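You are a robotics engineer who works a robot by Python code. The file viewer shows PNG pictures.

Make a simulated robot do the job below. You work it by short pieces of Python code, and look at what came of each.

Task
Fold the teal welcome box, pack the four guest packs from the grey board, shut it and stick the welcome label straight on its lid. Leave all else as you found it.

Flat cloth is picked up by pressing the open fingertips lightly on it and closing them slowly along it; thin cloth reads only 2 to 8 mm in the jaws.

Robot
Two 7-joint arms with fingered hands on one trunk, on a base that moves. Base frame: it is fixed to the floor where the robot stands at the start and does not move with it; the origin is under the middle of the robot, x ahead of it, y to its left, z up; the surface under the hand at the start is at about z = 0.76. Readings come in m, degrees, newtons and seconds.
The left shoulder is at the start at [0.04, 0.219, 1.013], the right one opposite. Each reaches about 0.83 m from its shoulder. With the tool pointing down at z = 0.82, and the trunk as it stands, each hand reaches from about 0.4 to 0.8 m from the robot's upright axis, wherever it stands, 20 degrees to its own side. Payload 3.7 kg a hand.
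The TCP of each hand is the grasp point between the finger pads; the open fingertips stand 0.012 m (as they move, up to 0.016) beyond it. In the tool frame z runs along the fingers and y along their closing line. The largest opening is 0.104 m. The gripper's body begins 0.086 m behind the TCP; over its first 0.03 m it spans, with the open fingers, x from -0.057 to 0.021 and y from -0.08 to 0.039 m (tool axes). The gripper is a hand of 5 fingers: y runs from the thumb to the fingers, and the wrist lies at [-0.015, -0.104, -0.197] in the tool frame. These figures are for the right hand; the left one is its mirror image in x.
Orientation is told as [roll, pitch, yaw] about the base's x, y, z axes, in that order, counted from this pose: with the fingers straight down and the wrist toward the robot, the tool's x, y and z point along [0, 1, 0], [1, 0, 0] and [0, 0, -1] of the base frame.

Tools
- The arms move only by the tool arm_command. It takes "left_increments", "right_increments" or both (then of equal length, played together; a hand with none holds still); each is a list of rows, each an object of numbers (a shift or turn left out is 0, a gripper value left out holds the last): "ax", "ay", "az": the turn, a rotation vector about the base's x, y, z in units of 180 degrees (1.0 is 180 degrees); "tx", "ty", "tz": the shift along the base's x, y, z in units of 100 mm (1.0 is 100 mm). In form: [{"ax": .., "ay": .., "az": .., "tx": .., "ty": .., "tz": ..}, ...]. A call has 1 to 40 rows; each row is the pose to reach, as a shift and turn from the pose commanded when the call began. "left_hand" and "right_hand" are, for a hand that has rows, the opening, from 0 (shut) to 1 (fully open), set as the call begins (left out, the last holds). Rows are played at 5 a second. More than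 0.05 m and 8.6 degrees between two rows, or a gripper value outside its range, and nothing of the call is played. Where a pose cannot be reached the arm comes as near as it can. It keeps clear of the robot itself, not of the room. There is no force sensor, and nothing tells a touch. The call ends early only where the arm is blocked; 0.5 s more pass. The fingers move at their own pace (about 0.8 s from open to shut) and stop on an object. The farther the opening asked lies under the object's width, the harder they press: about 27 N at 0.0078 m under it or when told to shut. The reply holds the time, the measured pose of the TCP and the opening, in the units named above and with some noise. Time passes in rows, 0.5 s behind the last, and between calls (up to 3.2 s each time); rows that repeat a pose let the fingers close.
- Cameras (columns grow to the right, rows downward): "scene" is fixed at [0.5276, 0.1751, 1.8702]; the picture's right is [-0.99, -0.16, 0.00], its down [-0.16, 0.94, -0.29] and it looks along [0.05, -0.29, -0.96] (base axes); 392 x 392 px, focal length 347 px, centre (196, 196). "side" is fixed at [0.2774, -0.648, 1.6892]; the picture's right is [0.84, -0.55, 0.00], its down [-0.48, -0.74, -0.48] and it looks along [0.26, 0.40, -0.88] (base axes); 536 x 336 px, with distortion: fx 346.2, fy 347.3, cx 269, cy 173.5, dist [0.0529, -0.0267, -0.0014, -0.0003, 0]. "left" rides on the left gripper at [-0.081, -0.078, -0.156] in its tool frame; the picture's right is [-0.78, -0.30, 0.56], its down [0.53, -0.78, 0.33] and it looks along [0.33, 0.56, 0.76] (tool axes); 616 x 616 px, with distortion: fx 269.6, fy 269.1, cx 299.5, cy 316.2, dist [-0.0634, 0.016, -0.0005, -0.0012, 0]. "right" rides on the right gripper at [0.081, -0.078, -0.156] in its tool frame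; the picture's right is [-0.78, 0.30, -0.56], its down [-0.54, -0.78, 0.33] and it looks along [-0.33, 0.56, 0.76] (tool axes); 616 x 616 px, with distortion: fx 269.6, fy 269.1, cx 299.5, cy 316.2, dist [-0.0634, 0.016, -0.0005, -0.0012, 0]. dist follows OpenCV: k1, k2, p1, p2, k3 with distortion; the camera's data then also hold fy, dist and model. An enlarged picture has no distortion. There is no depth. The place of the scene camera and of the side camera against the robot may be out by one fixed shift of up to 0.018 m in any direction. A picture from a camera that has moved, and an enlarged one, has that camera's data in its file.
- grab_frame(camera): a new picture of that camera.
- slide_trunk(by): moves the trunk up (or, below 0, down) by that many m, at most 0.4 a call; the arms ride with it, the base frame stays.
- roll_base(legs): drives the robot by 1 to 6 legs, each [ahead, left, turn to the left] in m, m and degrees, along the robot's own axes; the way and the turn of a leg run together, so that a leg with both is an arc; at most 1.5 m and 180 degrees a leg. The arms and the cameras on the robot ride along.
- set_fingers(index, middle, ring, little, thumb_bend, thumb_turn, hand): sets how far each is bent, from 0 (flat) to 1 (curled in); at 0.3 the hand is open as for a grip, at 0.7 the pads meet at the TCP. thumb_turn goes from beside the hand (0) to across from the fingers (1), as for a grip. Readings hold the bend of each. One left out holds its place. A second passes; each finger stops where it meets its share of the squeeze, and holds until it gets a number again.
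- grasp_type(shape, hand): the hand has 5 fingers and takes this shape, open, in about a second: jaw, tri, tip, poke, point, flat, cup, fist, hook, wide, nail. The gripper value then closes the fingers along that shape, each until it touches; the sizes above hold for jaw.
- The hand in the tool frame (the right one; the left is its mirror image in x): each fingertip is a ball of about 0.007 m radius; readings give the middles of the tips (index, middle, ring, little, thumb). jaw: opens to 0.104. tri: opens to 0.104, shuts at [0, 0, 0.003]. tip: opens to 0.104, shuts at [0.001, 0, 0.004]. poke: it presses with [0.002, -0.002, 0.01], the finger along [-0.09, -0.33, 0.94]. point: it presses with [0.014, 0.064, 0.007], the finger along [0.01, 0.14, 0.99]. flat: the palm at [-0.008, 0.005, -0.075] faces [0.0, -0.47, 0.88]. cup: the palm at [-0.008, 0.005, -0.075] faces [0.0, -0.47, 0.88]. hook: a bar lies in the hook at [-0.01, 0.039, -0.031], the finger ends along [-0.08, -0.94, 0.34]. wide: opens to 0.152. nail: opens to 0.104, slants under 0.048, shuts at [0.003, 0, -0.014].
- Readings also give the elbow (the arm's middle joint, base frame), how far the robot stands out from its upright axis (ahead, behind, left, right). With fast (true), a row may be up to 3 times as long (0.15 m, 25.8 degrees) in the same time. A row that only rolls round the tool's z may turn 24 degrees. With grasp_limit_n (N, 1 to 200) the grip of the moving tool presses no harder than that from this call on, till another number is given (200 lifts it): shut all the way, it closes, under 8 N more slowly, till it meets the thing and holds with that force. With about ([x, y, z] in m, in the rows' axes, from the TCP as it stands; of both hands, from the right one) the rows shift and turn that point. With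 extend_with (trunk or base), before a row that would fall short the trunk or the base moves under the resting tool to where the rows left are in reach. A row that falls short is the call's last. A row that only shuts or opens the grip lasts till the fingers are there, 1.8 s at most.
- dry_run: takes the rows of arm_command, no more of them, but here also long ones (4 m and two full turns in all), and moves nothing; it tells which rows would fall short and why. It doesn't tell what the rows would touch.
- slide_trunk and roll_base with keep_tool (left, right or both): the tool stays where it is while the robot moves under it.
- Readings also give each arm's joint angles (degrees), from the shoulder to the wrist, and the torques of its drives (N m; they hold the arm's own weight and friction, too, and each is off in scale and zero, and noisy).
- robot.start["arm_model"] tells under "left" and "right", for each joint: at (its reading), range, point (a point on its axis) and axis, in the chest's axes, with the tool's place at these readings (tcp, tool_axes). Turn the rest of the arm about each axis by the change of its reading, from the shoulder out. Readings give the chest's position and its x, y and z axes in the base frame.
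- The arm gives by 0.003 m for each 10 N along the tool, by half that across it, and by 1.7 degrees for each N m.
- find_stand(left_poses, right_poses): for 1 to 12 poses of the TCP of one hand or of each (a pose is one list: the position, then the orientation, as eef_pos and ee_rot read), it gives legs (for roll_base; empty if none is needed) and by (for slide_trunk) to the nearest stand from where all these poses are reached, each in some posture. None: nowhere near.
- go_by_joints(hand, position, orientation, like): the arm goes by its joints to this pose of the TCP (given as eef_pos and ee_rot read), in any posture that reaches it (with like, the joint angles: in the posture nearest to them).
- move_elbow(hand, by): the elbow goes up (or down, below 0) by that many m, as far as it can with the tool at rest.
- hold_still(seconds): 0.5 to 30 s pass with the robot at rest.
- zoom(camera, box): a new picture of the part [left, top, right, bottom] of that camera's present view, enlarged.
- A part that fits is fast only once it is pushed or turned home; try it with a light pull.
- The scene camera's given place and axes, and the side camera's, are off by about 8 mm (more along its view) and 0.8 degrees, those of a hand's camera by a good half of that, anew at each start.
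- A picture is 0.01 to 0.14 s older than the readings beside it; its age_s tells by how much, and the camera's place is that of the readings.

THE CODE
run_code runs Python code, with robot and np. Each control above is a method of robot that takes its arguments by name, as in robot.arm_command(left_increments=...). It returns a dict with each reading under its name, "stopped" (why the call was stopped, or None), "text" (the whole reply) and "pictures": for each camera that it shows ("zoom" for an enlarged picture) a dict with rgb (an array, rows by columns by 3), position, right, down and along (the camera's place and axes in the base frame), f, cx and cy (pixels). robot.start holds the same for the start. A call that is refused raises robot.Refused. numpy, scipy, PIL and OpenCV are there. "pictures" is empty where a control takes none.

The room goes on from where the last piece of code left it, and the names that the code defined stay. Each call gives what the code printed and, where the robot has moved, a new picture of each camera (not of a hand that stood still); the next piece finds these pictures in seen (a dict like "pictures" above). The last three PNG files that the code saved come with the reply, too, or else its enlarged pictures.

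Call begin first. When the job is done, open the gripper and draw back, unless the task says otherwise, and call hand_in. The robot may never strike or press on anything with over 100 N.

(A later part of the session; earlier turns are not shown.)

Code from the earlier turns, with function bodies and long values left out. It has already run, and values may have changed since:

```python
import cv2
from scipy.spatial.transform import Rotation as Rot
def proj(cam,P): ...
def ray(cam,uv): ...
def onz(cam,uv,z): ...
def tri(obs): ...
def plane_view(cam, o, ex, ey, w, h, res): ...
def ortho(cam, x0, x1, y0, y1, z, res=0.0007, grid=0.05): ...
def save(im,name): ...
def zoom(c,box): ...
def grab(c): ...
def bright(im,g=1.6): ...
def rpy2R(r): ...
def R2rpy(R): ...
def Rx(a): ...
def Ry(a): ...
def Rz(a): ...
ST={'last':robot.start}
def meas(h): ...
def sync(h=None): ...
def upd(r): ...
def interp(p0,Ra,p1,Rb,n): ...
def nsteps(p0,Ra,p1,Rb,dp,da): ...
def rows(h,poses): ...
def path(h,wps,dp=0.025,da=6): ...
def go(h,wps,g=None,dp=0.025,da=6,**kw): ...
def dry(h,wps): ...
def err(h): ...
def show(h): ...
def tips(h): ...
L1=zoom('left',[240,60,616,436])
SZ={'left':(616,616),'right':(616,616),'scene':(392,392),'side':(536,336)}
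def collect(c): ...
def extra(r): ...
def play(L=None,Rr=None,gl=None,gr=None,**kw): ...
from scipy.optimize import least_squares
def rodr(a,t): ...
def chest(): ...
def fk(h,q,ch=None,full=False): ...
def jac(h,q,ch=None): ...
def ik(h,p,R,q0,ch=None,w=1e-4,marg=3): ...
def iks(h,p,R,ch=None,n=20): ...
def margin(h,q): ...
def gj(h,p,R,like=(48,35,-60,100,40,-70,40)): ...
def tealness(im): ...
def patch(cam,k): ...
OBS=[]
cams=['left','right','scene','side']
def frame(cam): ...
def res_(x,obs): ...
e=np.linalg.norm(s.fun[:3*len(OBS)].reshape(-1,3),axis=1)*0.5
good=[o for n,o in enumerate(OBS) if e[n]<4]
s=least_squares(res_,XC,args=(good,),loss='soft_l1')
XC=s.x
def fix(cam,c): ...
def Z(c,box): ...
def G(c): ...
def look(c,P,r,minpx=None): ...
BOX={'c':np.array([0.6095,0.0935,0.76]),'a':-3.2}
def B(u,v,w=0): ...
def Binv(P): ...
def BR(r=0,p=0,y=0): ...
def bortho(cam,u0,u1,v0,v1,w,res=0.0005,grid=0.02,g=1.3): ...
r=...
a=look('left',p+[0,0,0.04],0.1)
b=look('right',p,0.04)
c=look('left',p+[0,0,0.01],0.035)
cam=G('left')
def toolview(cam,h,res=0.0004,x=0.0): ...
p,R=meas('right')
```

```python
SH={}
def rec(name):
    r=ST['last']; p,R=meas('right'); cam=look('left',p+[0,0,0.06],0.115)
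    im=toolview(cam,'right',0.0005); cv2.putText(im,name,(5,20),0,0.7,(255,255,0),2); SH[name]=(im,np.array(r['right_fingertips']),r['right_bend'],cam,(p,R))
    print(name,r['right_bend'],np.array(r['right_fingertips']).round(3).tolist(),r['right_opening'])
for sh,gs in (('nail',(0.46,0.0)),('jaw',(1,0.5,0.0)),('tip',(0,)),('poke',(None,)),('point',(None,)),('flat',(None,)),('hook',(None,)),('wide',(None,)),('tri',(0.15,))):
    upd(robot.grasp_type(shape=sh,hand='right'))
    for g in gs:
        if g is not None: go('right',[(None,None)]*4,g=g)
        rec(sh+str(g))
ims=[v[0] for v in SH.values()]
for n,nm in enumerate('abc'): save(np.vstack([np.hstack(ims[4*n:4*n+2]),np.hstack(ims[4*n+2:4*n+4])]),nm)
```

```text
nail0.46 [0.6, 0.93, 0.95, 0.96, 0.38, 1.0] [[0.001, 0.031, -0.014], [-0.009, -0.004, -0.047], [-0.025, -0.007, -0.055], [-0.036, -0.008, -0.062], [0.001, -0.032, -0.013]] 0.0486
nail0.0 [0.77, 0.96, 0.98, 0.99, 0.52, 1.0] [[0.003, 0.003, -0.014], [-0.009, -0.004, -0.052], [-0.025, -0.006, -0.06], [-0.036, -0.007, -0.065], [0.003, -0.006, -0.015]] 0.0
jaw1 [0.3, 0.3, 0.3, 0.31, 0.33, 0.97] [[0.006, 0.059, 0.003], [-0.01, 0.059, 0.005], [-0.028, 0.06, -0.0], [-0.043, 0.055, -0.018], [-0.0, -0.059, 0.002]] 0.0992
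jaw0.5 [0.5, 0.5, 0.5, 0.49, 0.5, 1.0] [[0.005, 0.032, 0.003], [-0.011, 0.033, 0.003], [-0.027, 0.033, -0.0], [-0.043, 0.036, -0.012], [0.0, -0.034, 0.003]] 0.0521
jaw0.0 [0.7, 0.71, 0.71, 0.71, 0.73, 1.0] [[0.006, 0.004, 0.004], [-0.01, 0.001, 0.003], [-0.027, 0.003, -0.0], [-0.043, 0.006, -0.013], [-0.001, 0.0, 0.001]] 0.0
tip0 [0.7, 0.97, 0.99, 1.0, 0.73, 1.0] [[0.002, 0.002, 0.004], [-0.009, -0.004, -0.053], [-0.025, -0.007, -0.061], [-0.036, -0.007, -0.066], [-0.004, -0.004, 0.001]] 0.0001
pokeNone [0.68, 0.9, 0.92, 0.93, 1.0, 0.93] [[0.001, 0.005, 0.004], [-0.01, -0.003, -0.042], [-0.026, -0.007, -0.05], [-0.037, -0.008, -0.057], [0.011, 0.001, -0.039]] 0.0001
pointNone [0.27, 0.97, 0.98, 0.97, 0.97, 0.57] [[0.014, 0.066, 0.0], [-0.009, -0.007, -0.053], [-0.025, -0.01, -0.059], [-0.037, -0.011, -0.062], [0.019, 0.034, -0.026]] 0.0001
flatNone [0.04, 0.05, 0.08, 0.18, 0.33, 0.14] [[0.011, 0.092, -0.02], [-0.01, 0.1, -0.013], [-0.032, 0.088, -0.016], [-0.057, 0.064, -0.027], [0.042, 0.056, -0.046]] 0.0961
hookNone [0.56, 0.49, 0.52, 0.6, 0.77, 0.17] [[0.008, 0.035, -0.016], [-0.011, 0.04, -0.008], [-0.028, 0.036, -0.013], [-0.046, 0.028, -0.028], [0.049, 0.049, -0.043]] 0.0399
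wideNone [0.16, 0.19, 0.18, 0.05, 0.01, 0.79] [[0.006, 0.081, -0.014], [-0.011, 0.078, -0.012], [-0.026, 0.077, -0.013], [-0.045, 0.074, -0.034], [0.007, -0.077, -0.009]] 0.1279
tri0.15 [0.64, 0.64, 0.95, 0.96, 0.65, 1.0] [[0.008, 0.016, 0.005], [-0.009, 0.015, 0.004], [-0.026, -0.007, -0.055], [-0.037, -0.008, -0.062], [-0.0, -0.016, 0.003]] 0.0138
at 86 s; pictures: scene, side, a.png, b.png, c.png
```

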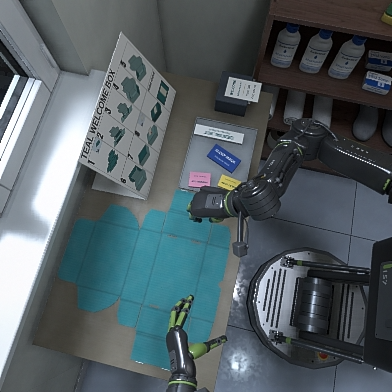

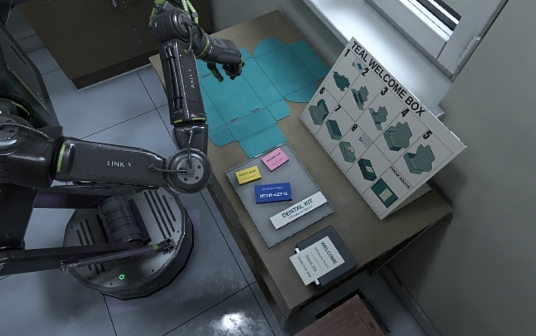

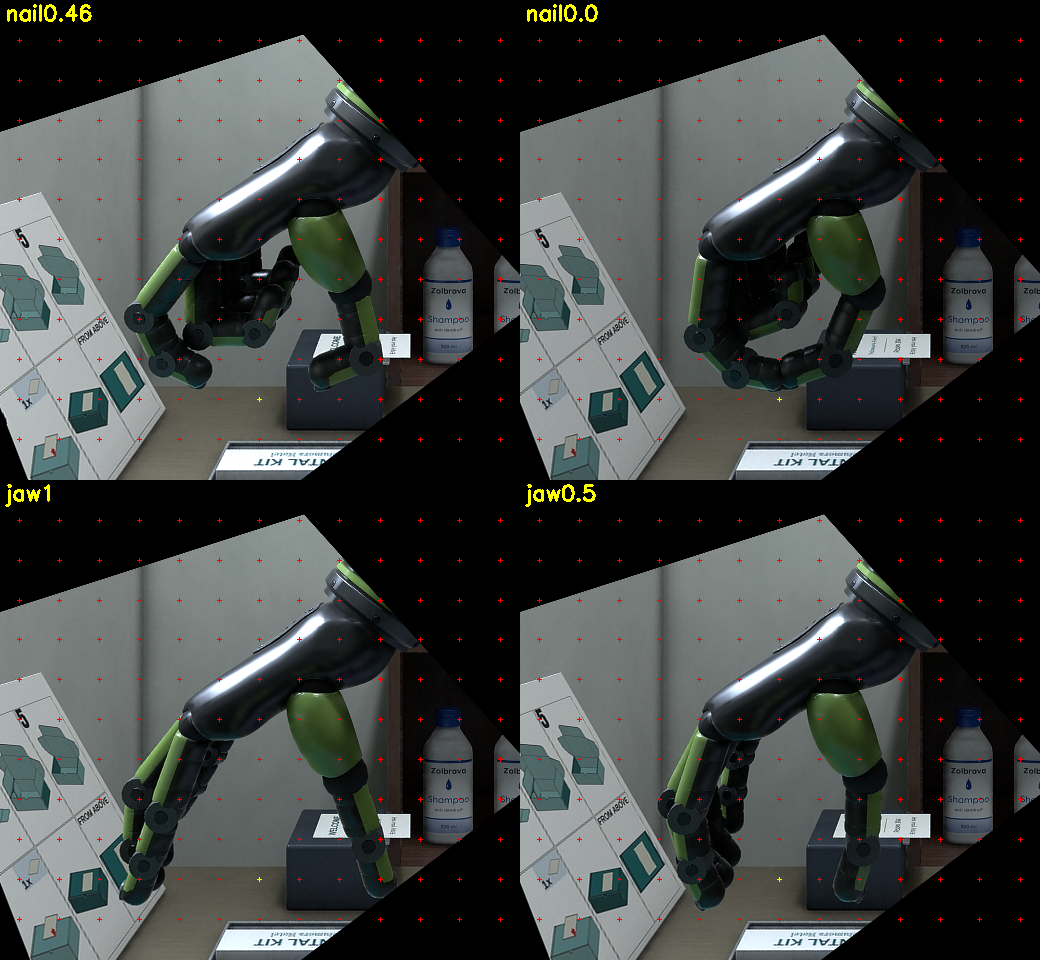

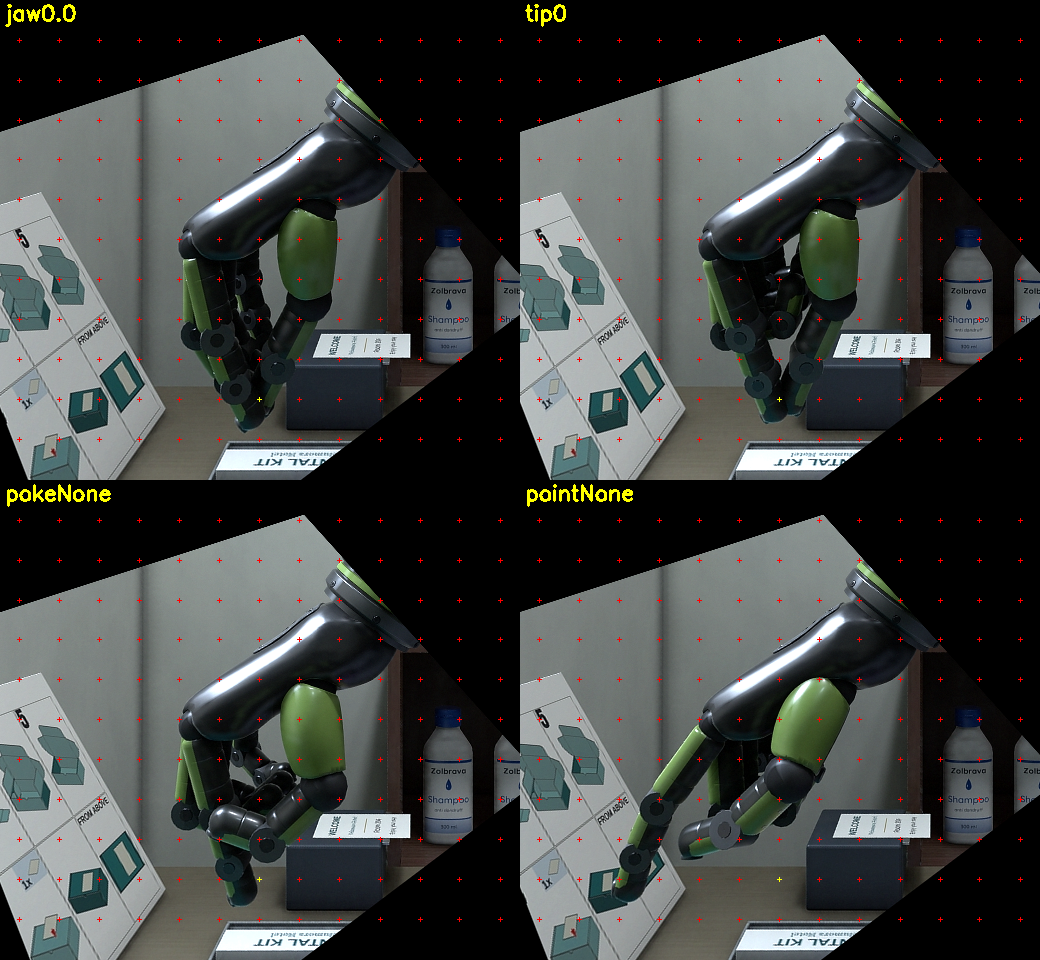

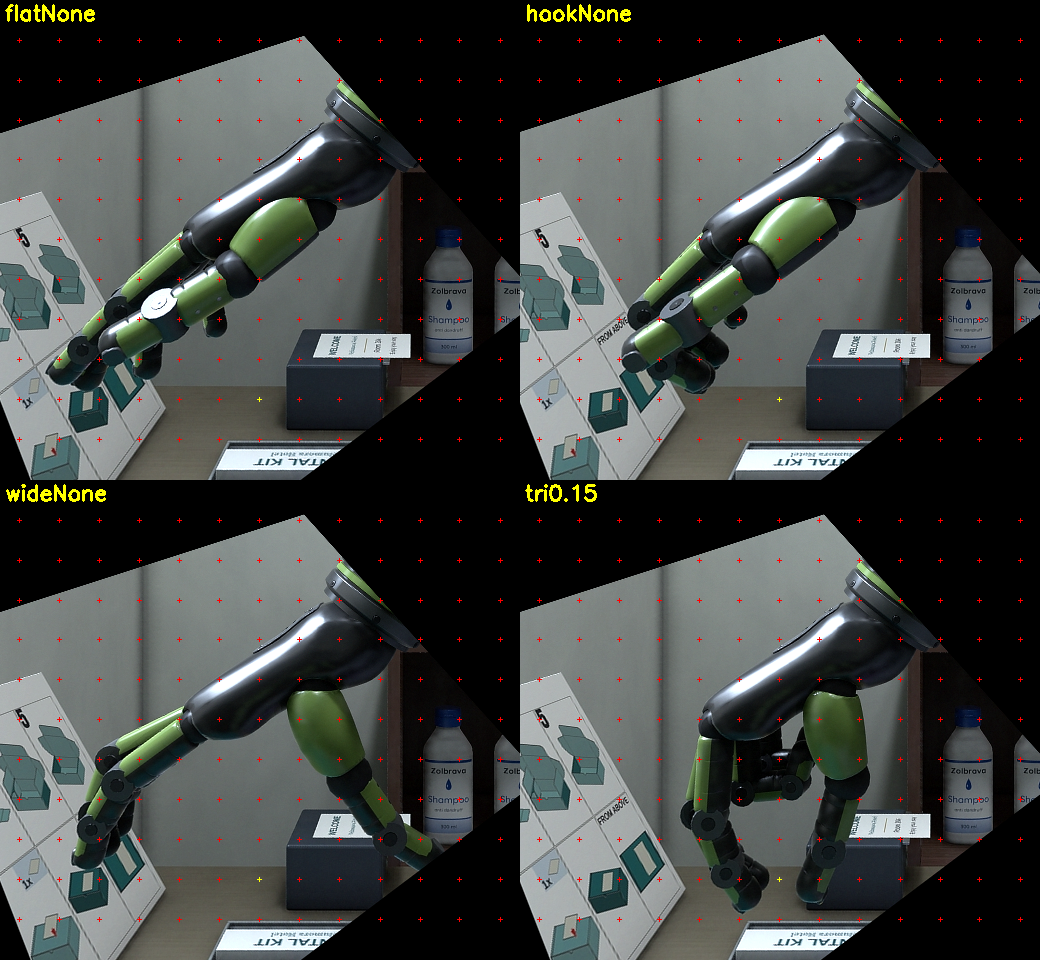

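```python
upd(robot.grasp_type(shape='nail',hand='right')); go('right',[(None,None)]*5,g=0.44)
go('right',[([0.54,0.04,1.13],BR(0,0,0))]); upd(robot.hold_still(seconds=0.5)); show('right'); print(ST['last']['right_fingertips'])
p,R=meas('right'); cam=look('left',p+R@[0,0,-0.02],0.055)
print((cam['position']-p)@R)
res=0.00013; o=p+R@np.array([0.001,0.07,-0.05]); im=bright(plane_view(cam,o,-R[:,1],R[:,2],int(0.14/res),int(0.06/res),res),2.2)
for yy in np.arange(-0.06,0.07,0.01):
    for zz in np.arange(-0.04,0.011,0.01): cv2.drawMarker(im,(int((0.07-yy)/res),int((zz+0.05)/res)),(255,0,0) if abs(yy)+abs(zz)>1e-6 else (255,255,0),cv2.MARKER_CROSS,7,1)
for t in np.array(ST['last']['right_fingertips'])[[0,4]]: cv2.circle(im,(int((0.07-t[1])/res),int((t[2]+0.05)/res)),int(0.007/res),(0,255,0),1)
save(im,'a')
```

```text
right pos [0.5389, 0.0398, 1.1298] rot [0.0, 0.0, -3.4] err mm [-1.1 -0.2 -0.2] deg [ 0.  -0.  -0.2] open 0.0447 bend [0.62, 0.93, 0.95, 0.96, 0.4, 1.0] q [97.5, 18.7, -67.3, 96.4, 62.8, -103.9, 68.8]
[[0.0004, 0.0299, -0.0137], [-0.0087, -0.0033, -0.0469], [-0.0255, -0.007, -0.0552], [-0.0355, -0.0081, -0.0615], [0.0013, -0.0298, -0.0146]]
[ 0.2683 -0.0684 -0.0301]
at 92 s; pictures: scene, right, side, a.png
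```

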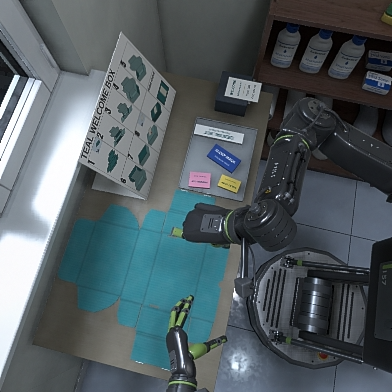

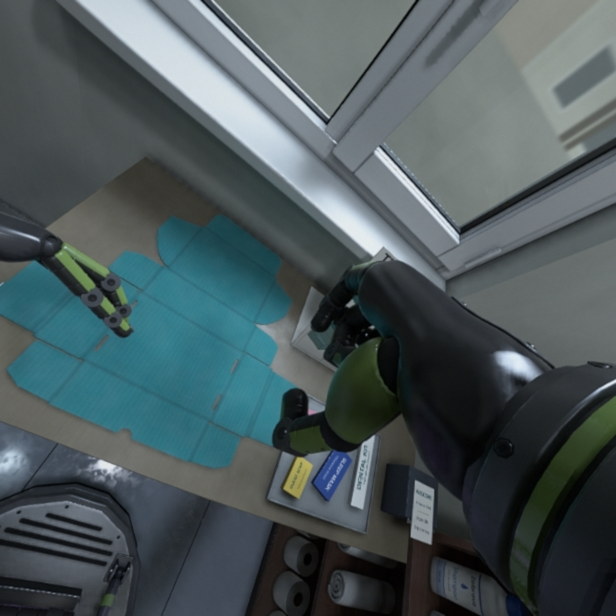

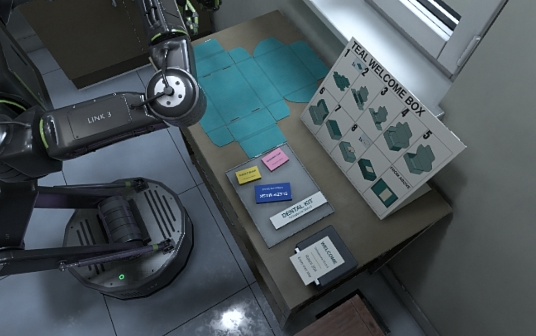

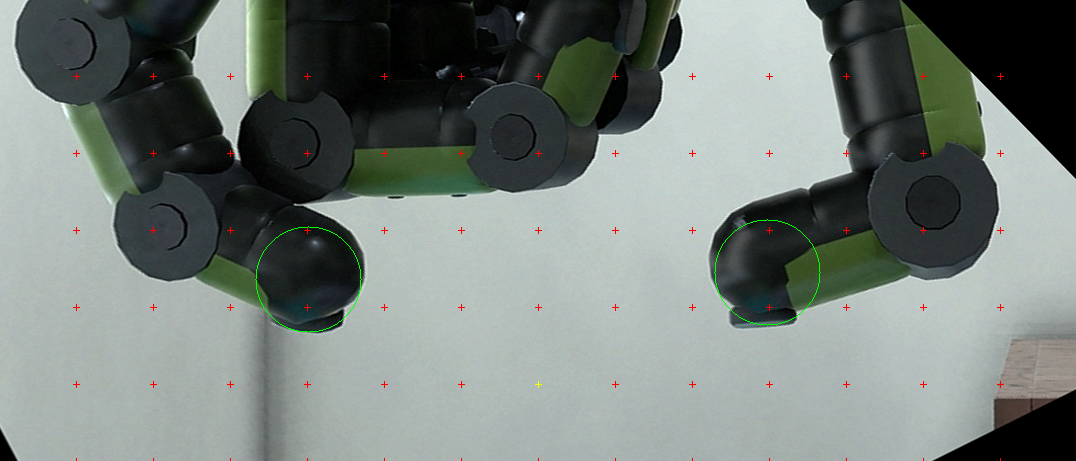

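```python
go('right',[([0.50,-0.10,0.95],BR(0,0,10))])
print(dry('left',[(B(0.01,0.07,0.12),BR(0,0,-70)),(B(0.01,0.07,0.03),BR(0,0,-70))]))
go('left',[(B(0.01,0.07,0.12),BR(0,0,-70)),(B(0.01,0.07,0.03),BR(0,0,-70))],g=0.5); upd(robot.hold_still(seconds=0.5)); show('left')
def tq(h): return np.array(ST['last'][h+'_joint torques'])
def force(h,t0):
    J=jac(h,ST['last'][h+'_joint angles']); return np.linalg.lstsq(J[:3].T,-(tq(h)-t0),rcond=None)[0]
def btips(h): return (np.array([Binv(t) for t in tips(h)])*1000).round(1)
t0=tq('left')
for w in (0.022,0.018,0.016,0.014,0.012,0.010):
    go('left',[(B(0.01,0.07,w),None)],dp=0.003)
    print(w,err('left')[0].round(1),force('left',t0).round(1),btips('left')[:,2],ST['last']['left_bend'])
```

```text
every row is in reach
left fingertips at the last pose, as now bent (base frame): [[0.633, 0.106, 0.787], [0.65, 0.11, 0.786], [0.667, 0.114, 0.79], [0.68, 0.121, 0.809], [0.605, 0.22, 0.788]]
left pos [0.621, 0.1634, 0.7895] rot [0.1, 0.0, -73.3] err mm [-1.4  0.2 -0.5] deg [ 0.  -0.1 -0.1] open 0.0516 bend [0.5, 0.5, 0.5, 0.5, 0.51, 1.0] q [56.4, 22.9, -56.6, 59.9, 81.4, -62.6, -48.9]
0.022 [-1.1  0.3 -0.6] [-0.2  0.6 -0.3] [17.6 17.6 21.  33.5 17.6] [0.5, 0.5, 0.5, 0.5, 0.51, 1.0]
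0.018 [ 0.7  0.8 -0.8] [-0.7  0.9  0.9] [13.4 13.4 16.8 29.4 13.4] [0.5, 0.5, 0.5, 0.5, 0.51, 1.0]
0.016 [ 0.6  0.1 -0.7] [-0.5  0.4  0.3] [11.5 11.5 14.9 27.5 11.5] [0.5, 0.5, 0.5, 0.5, 0.51, 1.0]
0.014 [-0.2 -0.2  0.8] [-0.3  0.8  3. ] [11.  11.1 14.5 27.  10.9] [0.5, 0.5, 0.5, 0.5, 0.51, 1.0]
0.012 [-0.1 -0.5  2.5] [-0.8  0.6  6.3] [10.7 10.7 14.1 26.7 10.7] [0.5, 0.5, 0.5, 0.5, 0.5, 1.0]
0.01 [ 0.1 -0.6  4.4] [-2.6  1.4  9.4] [10.6 10.6 14.  26.5 10.6] [0.5, 0.5, 0.5, 0.5, 0.5, 1.0]
at 103 s; pictures: scene, right, left, side
```

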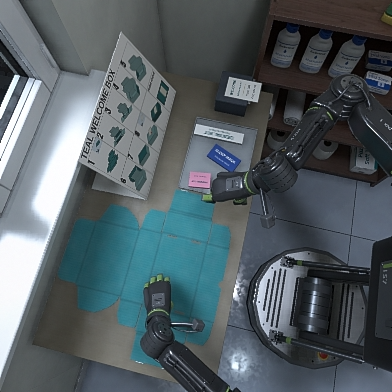

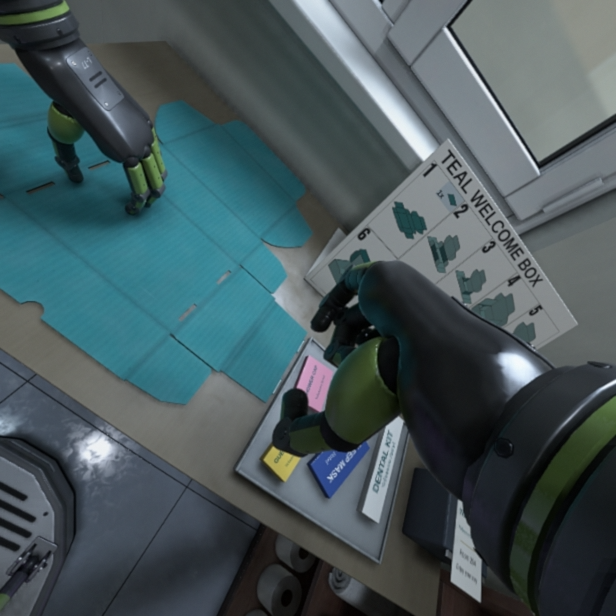

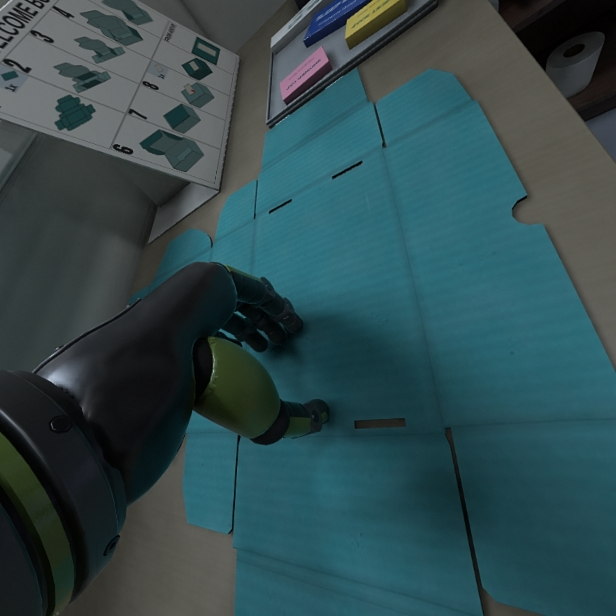

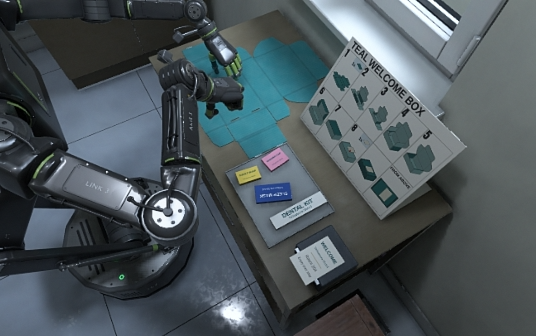

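```python
r=upd(robot.set_fingers(hand='right',index=0.93)); print(r['right_bend'],r['right_fingertips'])
upd(robot.hold_still(seconds=0.5)); print(ST['last']['right_bend'],ST['last']['right_fingertips'])
def tipT(h,i): return np.array(ST['last'][h+'_fingertips'][i])
TH=tipT('right',4)
def at(P,R,t): return (np.array(P)-R@t,R)
Rr=BR(0,0,0)
go('right',[at(B(-0.163,-0.055,0.08),Rr,TH),at(B(-0.163,-0.055,0.018),Rr,TH)]); upd(robot.hold_still(seconds=0.5)); show('right'); print(btips('right'))
t0=tq('right')
for w in (0.012,0.010,0.008,0.0065):
    go('right',[at(B(-0.163,-0.055,w),Rr,TH)],dp=0.003)
    print(w,err('right')[0].round(1),force('right',t0).round(1),btips('right')[4],ST['last']['right_bend'])
save(bright(look('left',B(-0.15,-0.055,0.005),0.03)['rgb']),'a');save(bright(look('right',B(-0.15,-0.055,0.005),0.03)['rgb']),'b')
```

```text
[0.92, 0.93, 0.95, 0.96, 0.4, 1.0] [[0.0054, -0.014, -0.0442], [-0.0087, -0.0033, -0.0469], [-0.0255, -0.007, -0.0552], [-0.0355, -0.0081, -0.0615], [0.0013, -0.0298, -0.0146]]
[0.93, 0.93, 0.95, 0.96, 0.4, 1.0] [[0.0049, -0.0144, -0.046], [-0.0087, -0.0033, -0.0469], [-0.0255, -0.007, -0.0552], [-0.0355, -0.0081, -0.0615], [0.0013, -0.0298, -0.0146]]
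right pos [0.4716, 0.0458, 0.7638] rot [0.0, 0.2, -3.0] err mm [-0.8  0.7  0.4] deg [0.  0.2 0.2] open 0.0198 bend [0.93, 0.93, 0.95, 0.96, 0.4, 1.0] q [55.0, 23.7, -88.6, 106.0, 18.8, -82.9, 86.3]
[[-148.3  -50.8   49.8]
 [-137.1  -64.3   50.7]
 [-140.7  -81.1   59. ]
 [-141.8  -91.2   65.3]
 [-163.8  -54.4   18.5]]
0.012 [ 0.6  0.7 -0.6] [ 0.  -1.7  1.4] [-162.4  -54.3   11.5] [0.93, 0.93, 0.95, 0.96, 0.4, 1.0]
0.01 [0.6 0.  0.2] [-0.  -0.8  0.6] [-162.3  -55.    10.3] [0.93, 0.93, 0.95, 0.96, 0.4, 1.0]
0.008 [0.1 1.  0.2] [ 0.4 -0.2  0.3] [-162.9  -54.1    8.3] [0.93, 0.93, 0.95, 0.96, 0.4, 1.0]
0.0065 [-0.3  1.   1.4] [ 0.2 -0.7  2.3] [-163.3  -54.1    8. ] [0.93, 0.93, 0.95, 0.96, 0.4, 1.0]
at 112 s; pictures: scene, right, side, a.png, b.png
```

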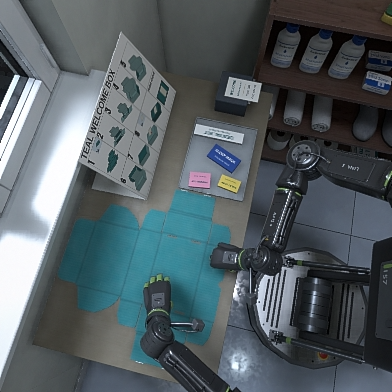

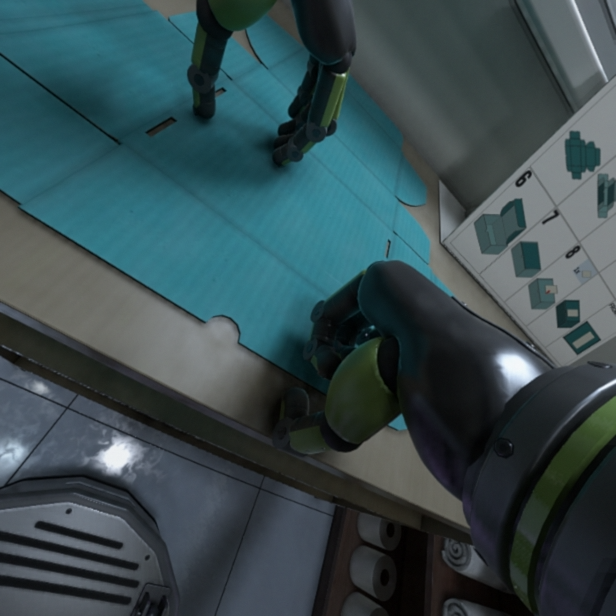

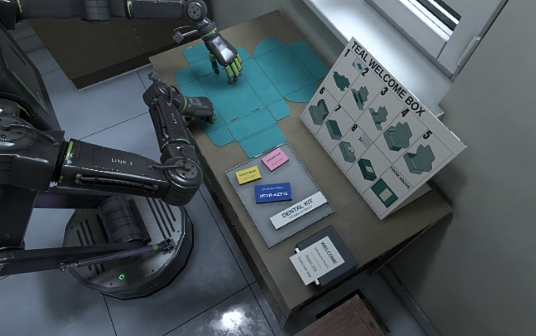

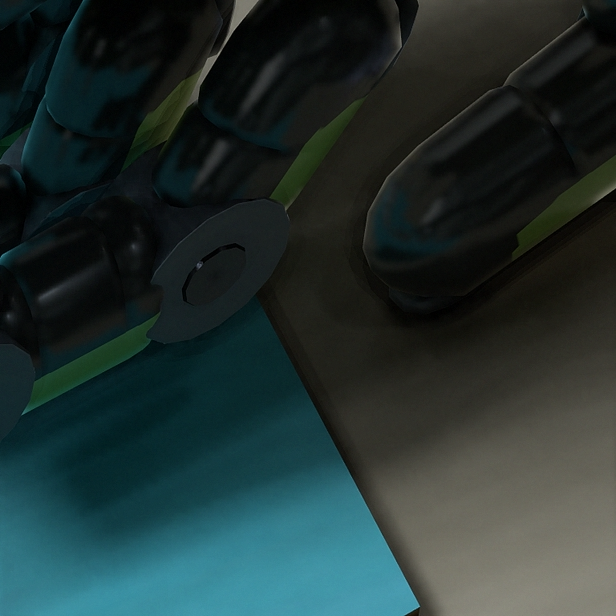

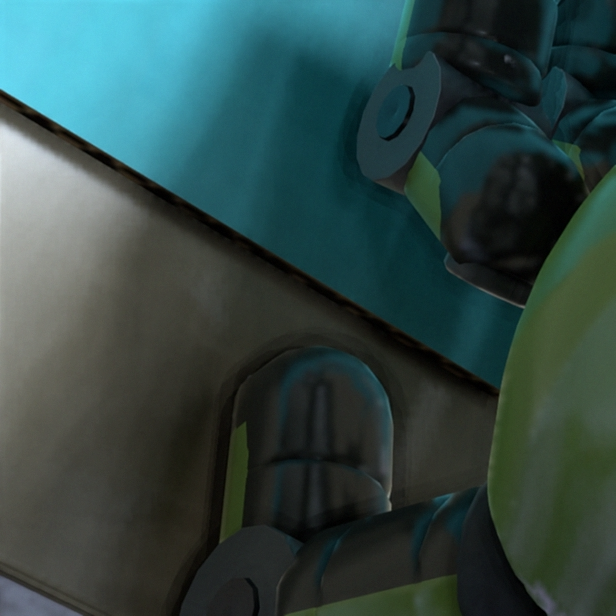

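```python
for u in (-0.158,-0.155,-0.153,-0.151,-0.149):
    go('right',[at(B(u,-0.055,0.007),Rr,TH)],dp=0.002)
    print(u,err('right')[0].round(1),force('right',t0).round(1),btips('right')[4],ST['last']['right_bend'],err('left')[0].round(1))
save(bright(look('left',B(-0.15,-0.055,0.005),0.03)['rgb'],2),'a');save(bright(look('right',B(-0.15,-0.055,0.005),0.03)['rgb'],2),'b')
```

```text
-0.158 [-0.3  1.1  0.7] [-2.3 -2.   3.6] [-158.3  -54.     7.9] [0.93, 0.93, 0.95, 0.96, 0.4, 1.0] [ 1.1 -1.4  4.1]
-0.155 [ 0.2 -0.2  2. ] [-2.3 -1.5  4.4] [-154.7  -55.3    9.2] [0.93, 0.93, 0.95, 0.96, 0.4, 1.0] [ 0.2 -1.5  5. ]
-0.153 [-0.1  0.2  1. ] [-3.3 -2.4  4.4] [-153.   -55.     8.2] [0.93, 0.93, 0.95, 0.96, 0.4, 1.0] [ 0.4 -1.2  5.3]
-0.151 [-1.5  0.4  2. ] [-1.7 -0.6  3.2] [-152.4  -54.8    9.2] [0.93, 0.93, 0.95, 0.96, 0.4, 1.0] [ 0.4 -1.3  5.2]
-0.149 [-2.  -1.2  1.7] [-6.7 -2.1  7. ] [-151.6  -57.1    9.9] [0.93, 0.93, 0.95, 0.96, 0.39, 1.0] [ 0.3 -1.2  5.2]
at 115 s; pictures: scene, right, side, a.png, b.png
```

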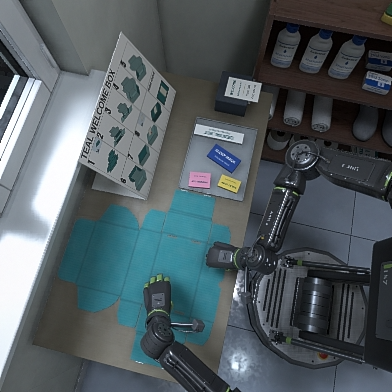

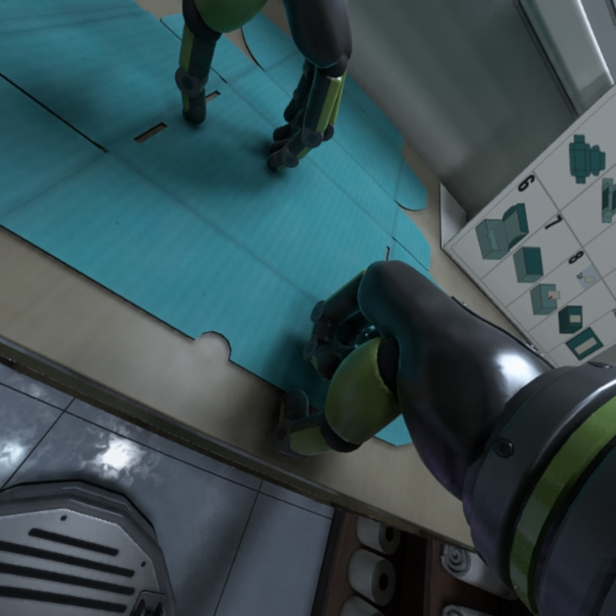

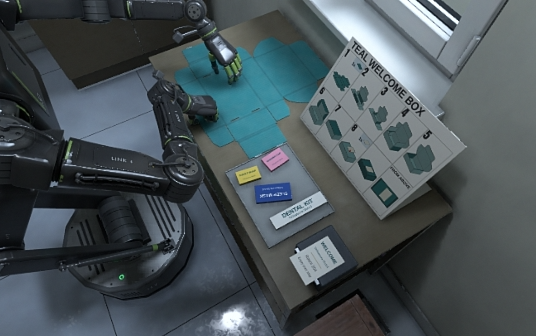

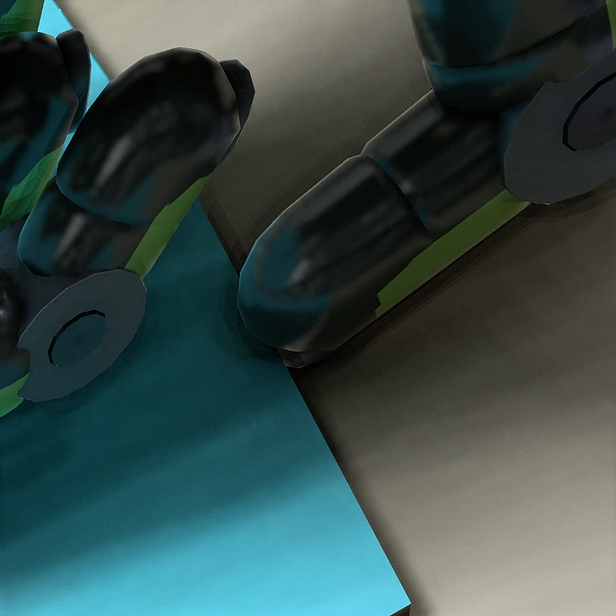

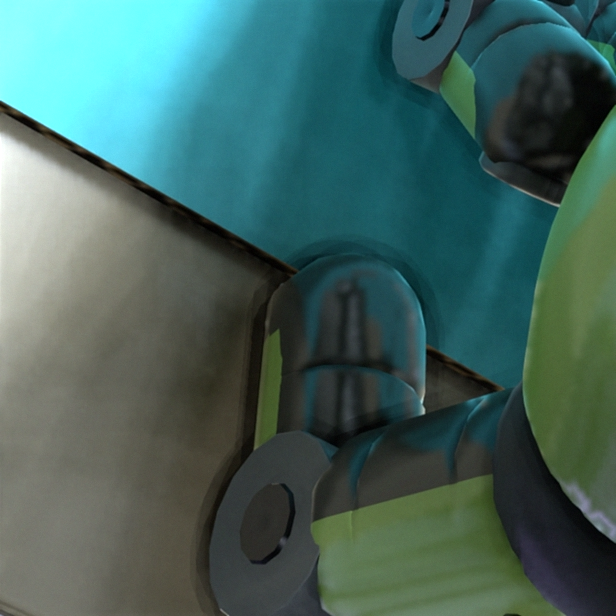

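```python
def fw(th,r=0.070): 
    t=np.radians(th); return at(B(-0.0745-r*np.cos(t)-0.005,-0.055,0.001+r*np.sin(t)+0.0065),Rr,TH)
go('right',[fw(a) for a in (2,4,7,10,14,18,22,25)],dp=0.01)
print(err('right')[0].round(1),force('right',t0).round(1),btips('right')[4],ST['last']['right_bend'],err('left')[0].round(1))
save(bright(look('left',B(-0.14,-0.055,0.03),0.05)['rgb'],2),'a')
```

```text
[1.8 0.2 1.6] [-2.1 -2.3  1.8] [-141.9  -55.4   39.8] [0.93, 0.93, 0.95, 0.96, 0.4, 1.0] [ 0.7 -1.2  5. ]
at 117 s; pictures: scene, right, side, a.png
```

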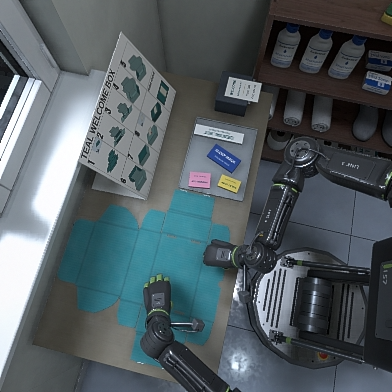

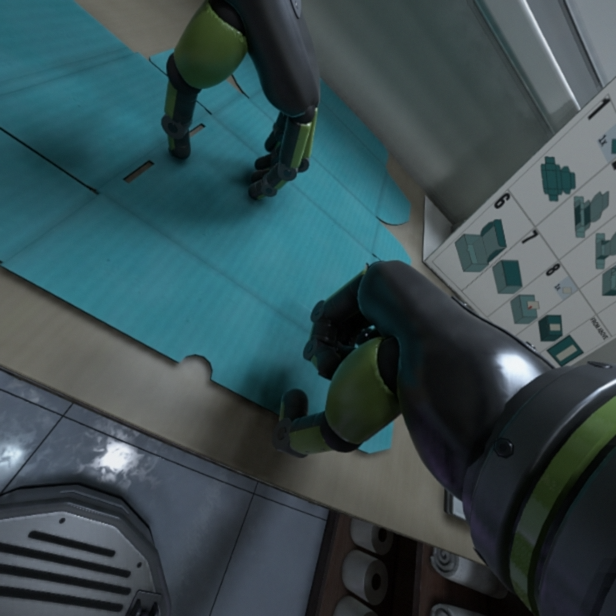

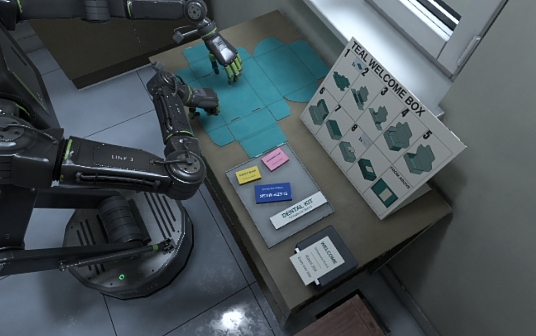

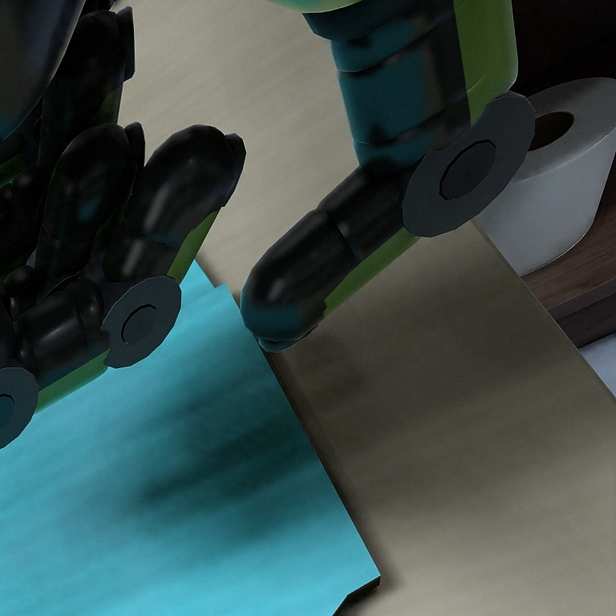

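```python
PAN={'base':(None,None,None,[(-74.5,-116),(-74.5,116),(74.5,116),(74.5,-116)]),
'front':('base',(-74.5,0),(0,1),[(-74.5,-113),(-147.5,-113),(-147.5,-11),(-137,0),(-147.5,11),(-147.5,113),(-74.5,113)]),
'back':('base',(74.5,0),(0,-1),[(74.5,-113),(147.5,-113),(147.5,113),(74.5,113)]),
'lid':('back',(147.5,0),(0,-1),[(147.5,-105),(292,-105),(292,105),(147.5,105)]),
'tuck':('lid',(292,0),(0,-1),[(292,-100),(340,-100),(353,-95),(358,-82),(358,82),(353,95),(340,100),(292,100)])}
for n,s in(('L',1),('R',-1)):
    PAN['eF'+n]=('front',(0,113*s),(s,0),[(-77,113*s),(-77,183*s),(-130,183*s),(-142.5,158*s),(-145.5,113*s)])
    PAN['eB'+n]=('back',(0,113*s),(s,0),[(77,113*s),(77,183*s),(130,183*s),(142.5,158*s),(145.5,113*s)])
    PAN['o'+n]=('base',(0,116*s),(s,0),[(-75,116*s),(-75,190*s),(75,190*s),(75,116*s)])
    PAN['s'+n]=('o'+n,(0,190*s),(s,0),[(-72,190*s),(-72,196.5*s),(72,196.5*s),(72,190*s)])
    PAN['i'+n]=('s'+n,(0,196.5*s),(s,0),[(-72,196.5*s),(-69,269*s),(-52,269*s),(-50,272.5*s),(-28,272.5*s),(-26,269*s),(26,269*s),(28,272.5*s),(50,272.5*s),(52,269*s),(69,269*s),(72,196.5*s)])
    PAN['d'+n]=('lid',(0,105*s),(s,0),[(149.5,105*s),(154,120*s),(164,135*s),(185,153*s),(212,169*s),(263,169*s),(285,105*s)])
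ANG={k:0. for k in PAN}
HW=0.002
def pT(k,A):
    par,hp,hd,_=PAN[k]
    if par is None: return np.eye(3),np.array([0,0,HW])
    R,t=pT(par,A); p=np.array([*hp,0])/1000; Ri=rodr(np.array([*hd,0.]),np.radians(A[k]))
    return R@Ri,R@(p-Ri@p)+t
def pP(k,u,v,A=None,n=0):
    A={**ANG,**(A or {})}; R,t=pT(k,A); return B(*(R@np.array([u,v,n])/1000+t))
def wire(cam,A=None,only=None,g=1.4,col=(255,80,0)):
    im=bright(cam['rgb'],g)
    for k in (only or PAN):
        P=np.array([pP(k,u,v,A) for u,v in PAN[k][3]]); P=np.vstack([P,P[:1]])
        for a,b in zip(P[:-1],P[1:]):
            uv=proj(cam,a+(b-a)*np.linspace(0,1,14)[:,None])
            for i in range(0,13,2):
                if np.abs(uv[i:i+2]).max()<3000: cv2.line(im,tuple(((uv[i]-.5)*16).astype(int).tolist()),tuple(((uv[i+1]-.5)*16).astype(int).tolist()),col,1,cv2.LINE_AA,4)
    return im
print(Binv(pP('front',-147.5,0,{'front':90})),Binv(pP('iL',0,269,{'oL':90,'sL':90,'iL':90})),Binv(pP('eBR',100,-183,{'back':90,'eBR':90})))
save(wire(look('left',B(-0.10,0,0.0),0.12)),'a');save(wire(look('right',B(-0.10,0.05,0.0),0.12)),'b')
```

```text
[-0.0745  0.      0.075 ] [0.     0.1095 0.0035] [ 0.0045 -0.113   0.0275]
at 117 s; pictures: a.png, b.png
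```

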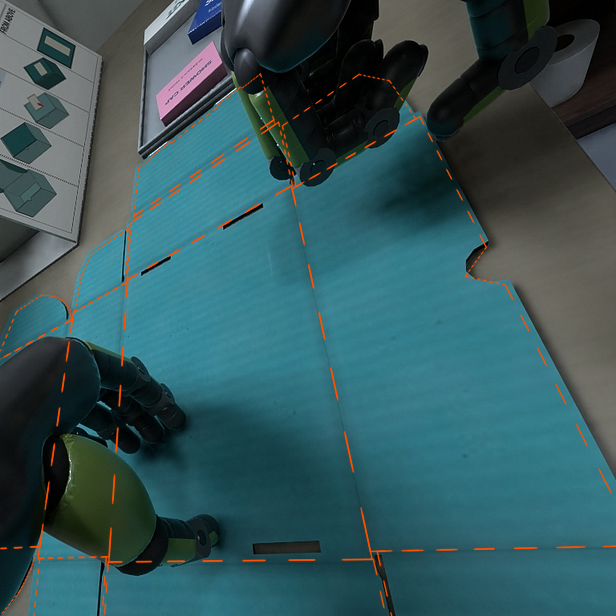

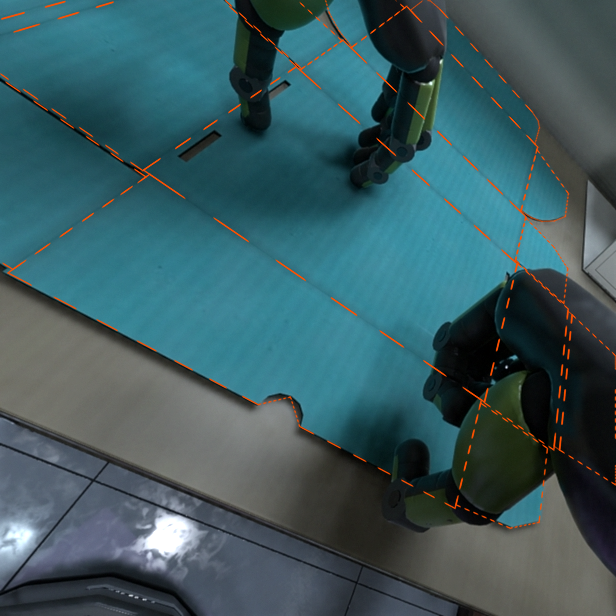

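```python
go('right',[at(B(-0.160,-0.055,0.04),Rr,TH),at(B(-0.160,-0.055,0.012),Rr,TH)]); upd(robot.hold_still(seconds=0.5)); t0=tq('right')
def rep(tag=''): print(tag,'err',err('right')[0].round(1),'F',force('right',t0).round(1),btips('right')[4],ST['last']['right_bend'][4],np.array(ST['last']['right_fingertips'][4])*1000,'Lerr',err('left')[0].round(1))
ims=[]
def snap(): ims.append(cv2.resize(bright(look('left',B(-0.149,-0.055,0.004),0.012,20)['rgb'],2.8),(400,400)))
for u,w in ((-0.160,0.006),(-0.155,0.006),(-0.153,0.006),(-0.1515,0.006),(-0.151,0.008),(-0.151,0.010),(-0.151,0.012),(-0.1505,0.015)):
    go('right',[at(B(u,-0.055,w),Rr,TH)],dp=0.001); rep((u,w)); snap()
save(np.vstack([np.hstack(ims[2:5]),np.hstack(ims[5:8])]),'a')
```

```text
(-0.16, 0.006) err [-0.8  0.2  1.1] F [-2.3 -1.7  5.5] [-160.4  -55.1    7.9] 0.4 [  1.3 -29.5 -15.2] Lerr [ 0.8 -1.1  4.8]
(-0.155, 0.006) err [-0.5  0.1  2.2] F [-2.5 -1.8  5.4] [-155.1  -55.2    9. ] 0.4 [  1.3 -29.5 -15.2] Lerr [ 0.2 -1.7  5. ]
(-0.153, 0.006) err [-0.7  1.   2.6] F [-2.1 -1.5  5.2] [-153.3  -54.3    9.4] 0.4 [  1.3 -29.5 -15.2] Lerr [-0.  -1.1  4.8]
(-0.1515, 0.006) err [0.4 1.6 2.8] F [-0.9  0.5  3.4] [-150.8  -53.6    9.6] 0.4 [  1.3 -29.5 -15.2] Lerr [ 0.1 -0.9  5.2]
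(-0.151, 0.008) err [ 0.5  0.8 -0.5] F [-1.  -1.4  1.6] [-152.6  -54.6    8.8] 0.4 [  1.  -31.9 -15.8] Lerr [ 0.8 -0.1  5.2]
(-0.151, 0.01) err [0.3 1.6 0.7] F [ 1.1  0.3 -0.6] [-152.8  -53.9   12. ] 0.4 [  1.  -31.9 -15.8] Lerr [ 1.1 -0.2  5.5]
(-0.151, 0.012) err [0.  1.7 1.3] F [-1.  -1.8  1.8] [-153.1  -53.8   14.6] 0.4 [  1.  -31.9 -15.8] Lerr [ 0.7 -0.4  5.5]
(-0.1505, 0.015) err [ 0.1  1.  -1. ] F [ 1.9  0.6 -1.8] [-152.5  -54.4   15.3] 0.4 [  1.  -31.9 -15.8] Lerr [ 0.9 -0.5  5.5]
at 128 s; pictures: scene, right, side, a.png
```

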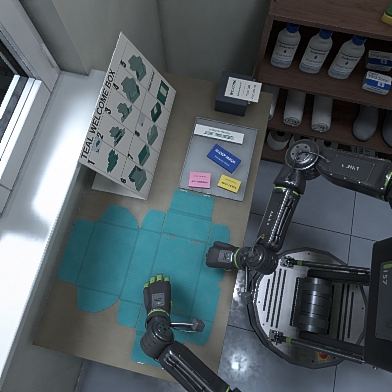

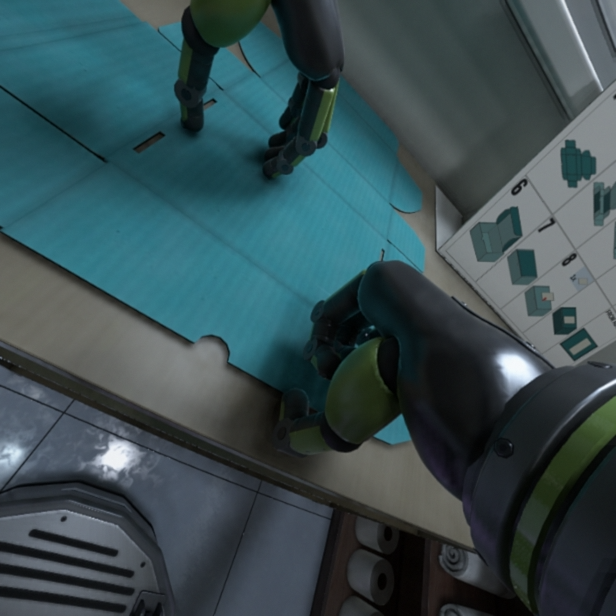

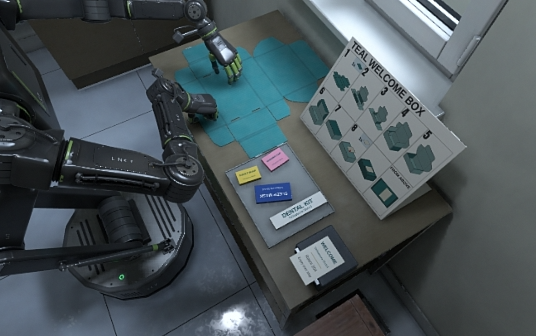

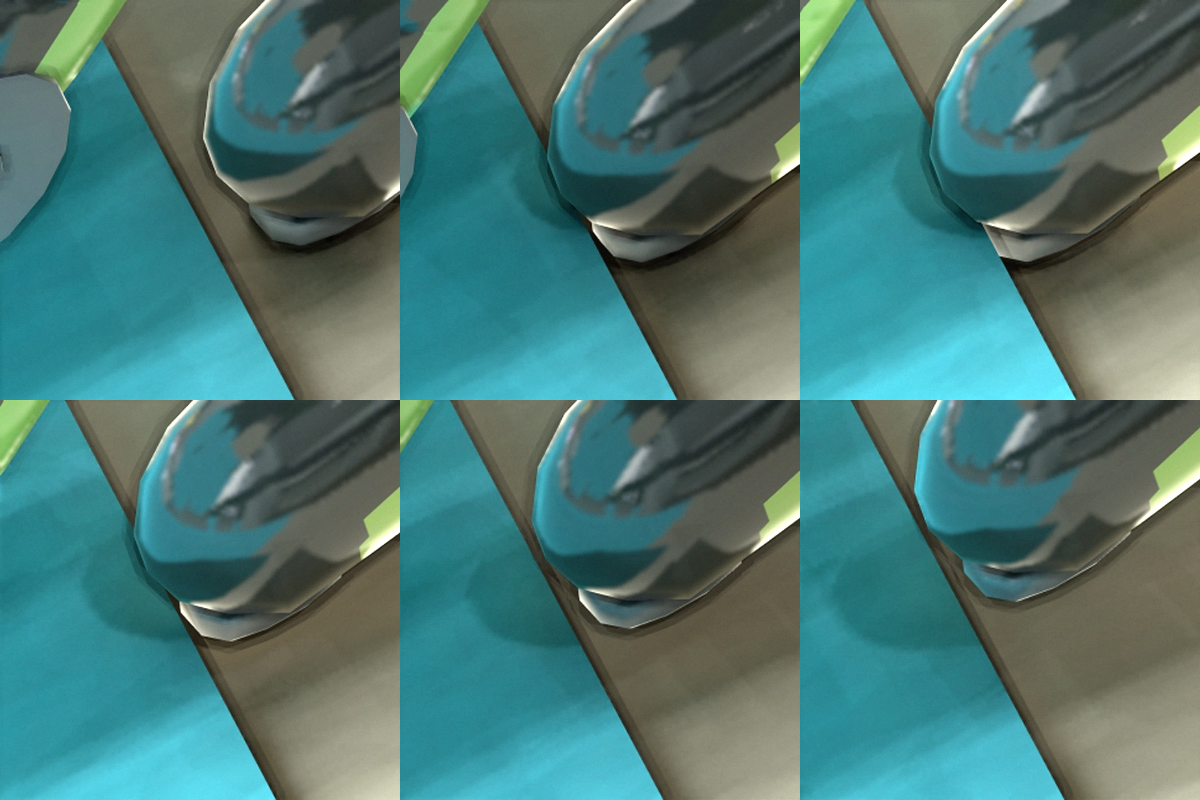

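```python
go('right',[at(B(-0.160,-0.055,0.015),Rr,TH),at(B(-0.160,-0.055,0.011),Rr,TH)]); upd(robot.hold_still(seconds=0.5)); t0=tq('right'); rep()
ims=[]
for u,w in ((-0.160,0.004),(-0.152,0.004),(-0.149,0.004),(-0.147,0.004),(-0.147,0.006),(-0.147,0.008),(-0.147,0.010),(-0.147,0.013)):
    go('right',[at(B(u,-0.055,w),Rr,TH)],dp=0.001); rep((u,w)); snap()
save(np.vstack([np.hstack(ims[2:5]),np.hstack(ims[5:8])]),'a')
```

```text
err [ 0.3  1.6 -0. ] F [0. 0. 0.] [-161.8  -53.9   12.3] 0.4 [  1.  -31.9 -15.8] Lerr [ 1.1 -0.4  5.4]
(-0.16, 0.004) err [0.9 2.1 4.9] F [-4.  -0.7  8.6] [-159.2  -53.6    9.6] 0.4 [  0.8 -29.9 -15. ] Lerr [0.9 0.1 5.7]
(-0.152, 0.004) err [-0.4  4.1  3.2] F [-5.4 -0.7 10. ] [-152.6  -51.4    7.7] 0.4 [  0.8 -29.9 -15. ] Lerr [ 0.9 -0.4  5.5]
(-0.149, 0.004) err [-1.5  2.1  3.5] F [-6.9 -0.6 10. ] [-151.2  -53.9    8.5] 0.39 [  0.5 -30.5 -15.5] Lerr [1.4 0.  4. ]
(-0.147, 0.004) err [-1.3  1.9  3.8] F [-7.9  1.  10. ] [-149.   -54.1    8.9] 0.39 [  0.5 -30.5 -15.5] Lerr [1.3 0.3 4.2]
(-0.147, 0.006) err [-0.8  1.8  1.9] F [-6.  -0.8  6.9] [-148.5  -54.     8.9] 0.39 [  0.5 -30.5 -15.5] Lerr [ 1.7 -0.2  4.9]
(-0.147, 0.008) err [-1.3  1.5  0.5] F [-4.9 -1.2  4.3] [-149.   -54.3    9.5] 0.39 [  0.5 -30.5 -15.5] Lerr [1.4 0.  4.4]
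(-0.147, 0.01) err [-0.4  2.6 -0.9] F [-3.2  0.3  0.6] [-148.6  -52.1    8.6] 0.39 [  1.6 -30.9 -14.1] Lerr [1.5 0.3 4.4]
(-0.147, 0.013) err [ 1.2  1.3 -0.7] F [-2.6 -0.4 -0.7] [-147.   -53.2   11.7] 0.39 [  1.6 -30.9 -14.1] Lerr [ 0.4 -0.6  4.6]
at 138 s; pictures: scene, right, side, a.png
```

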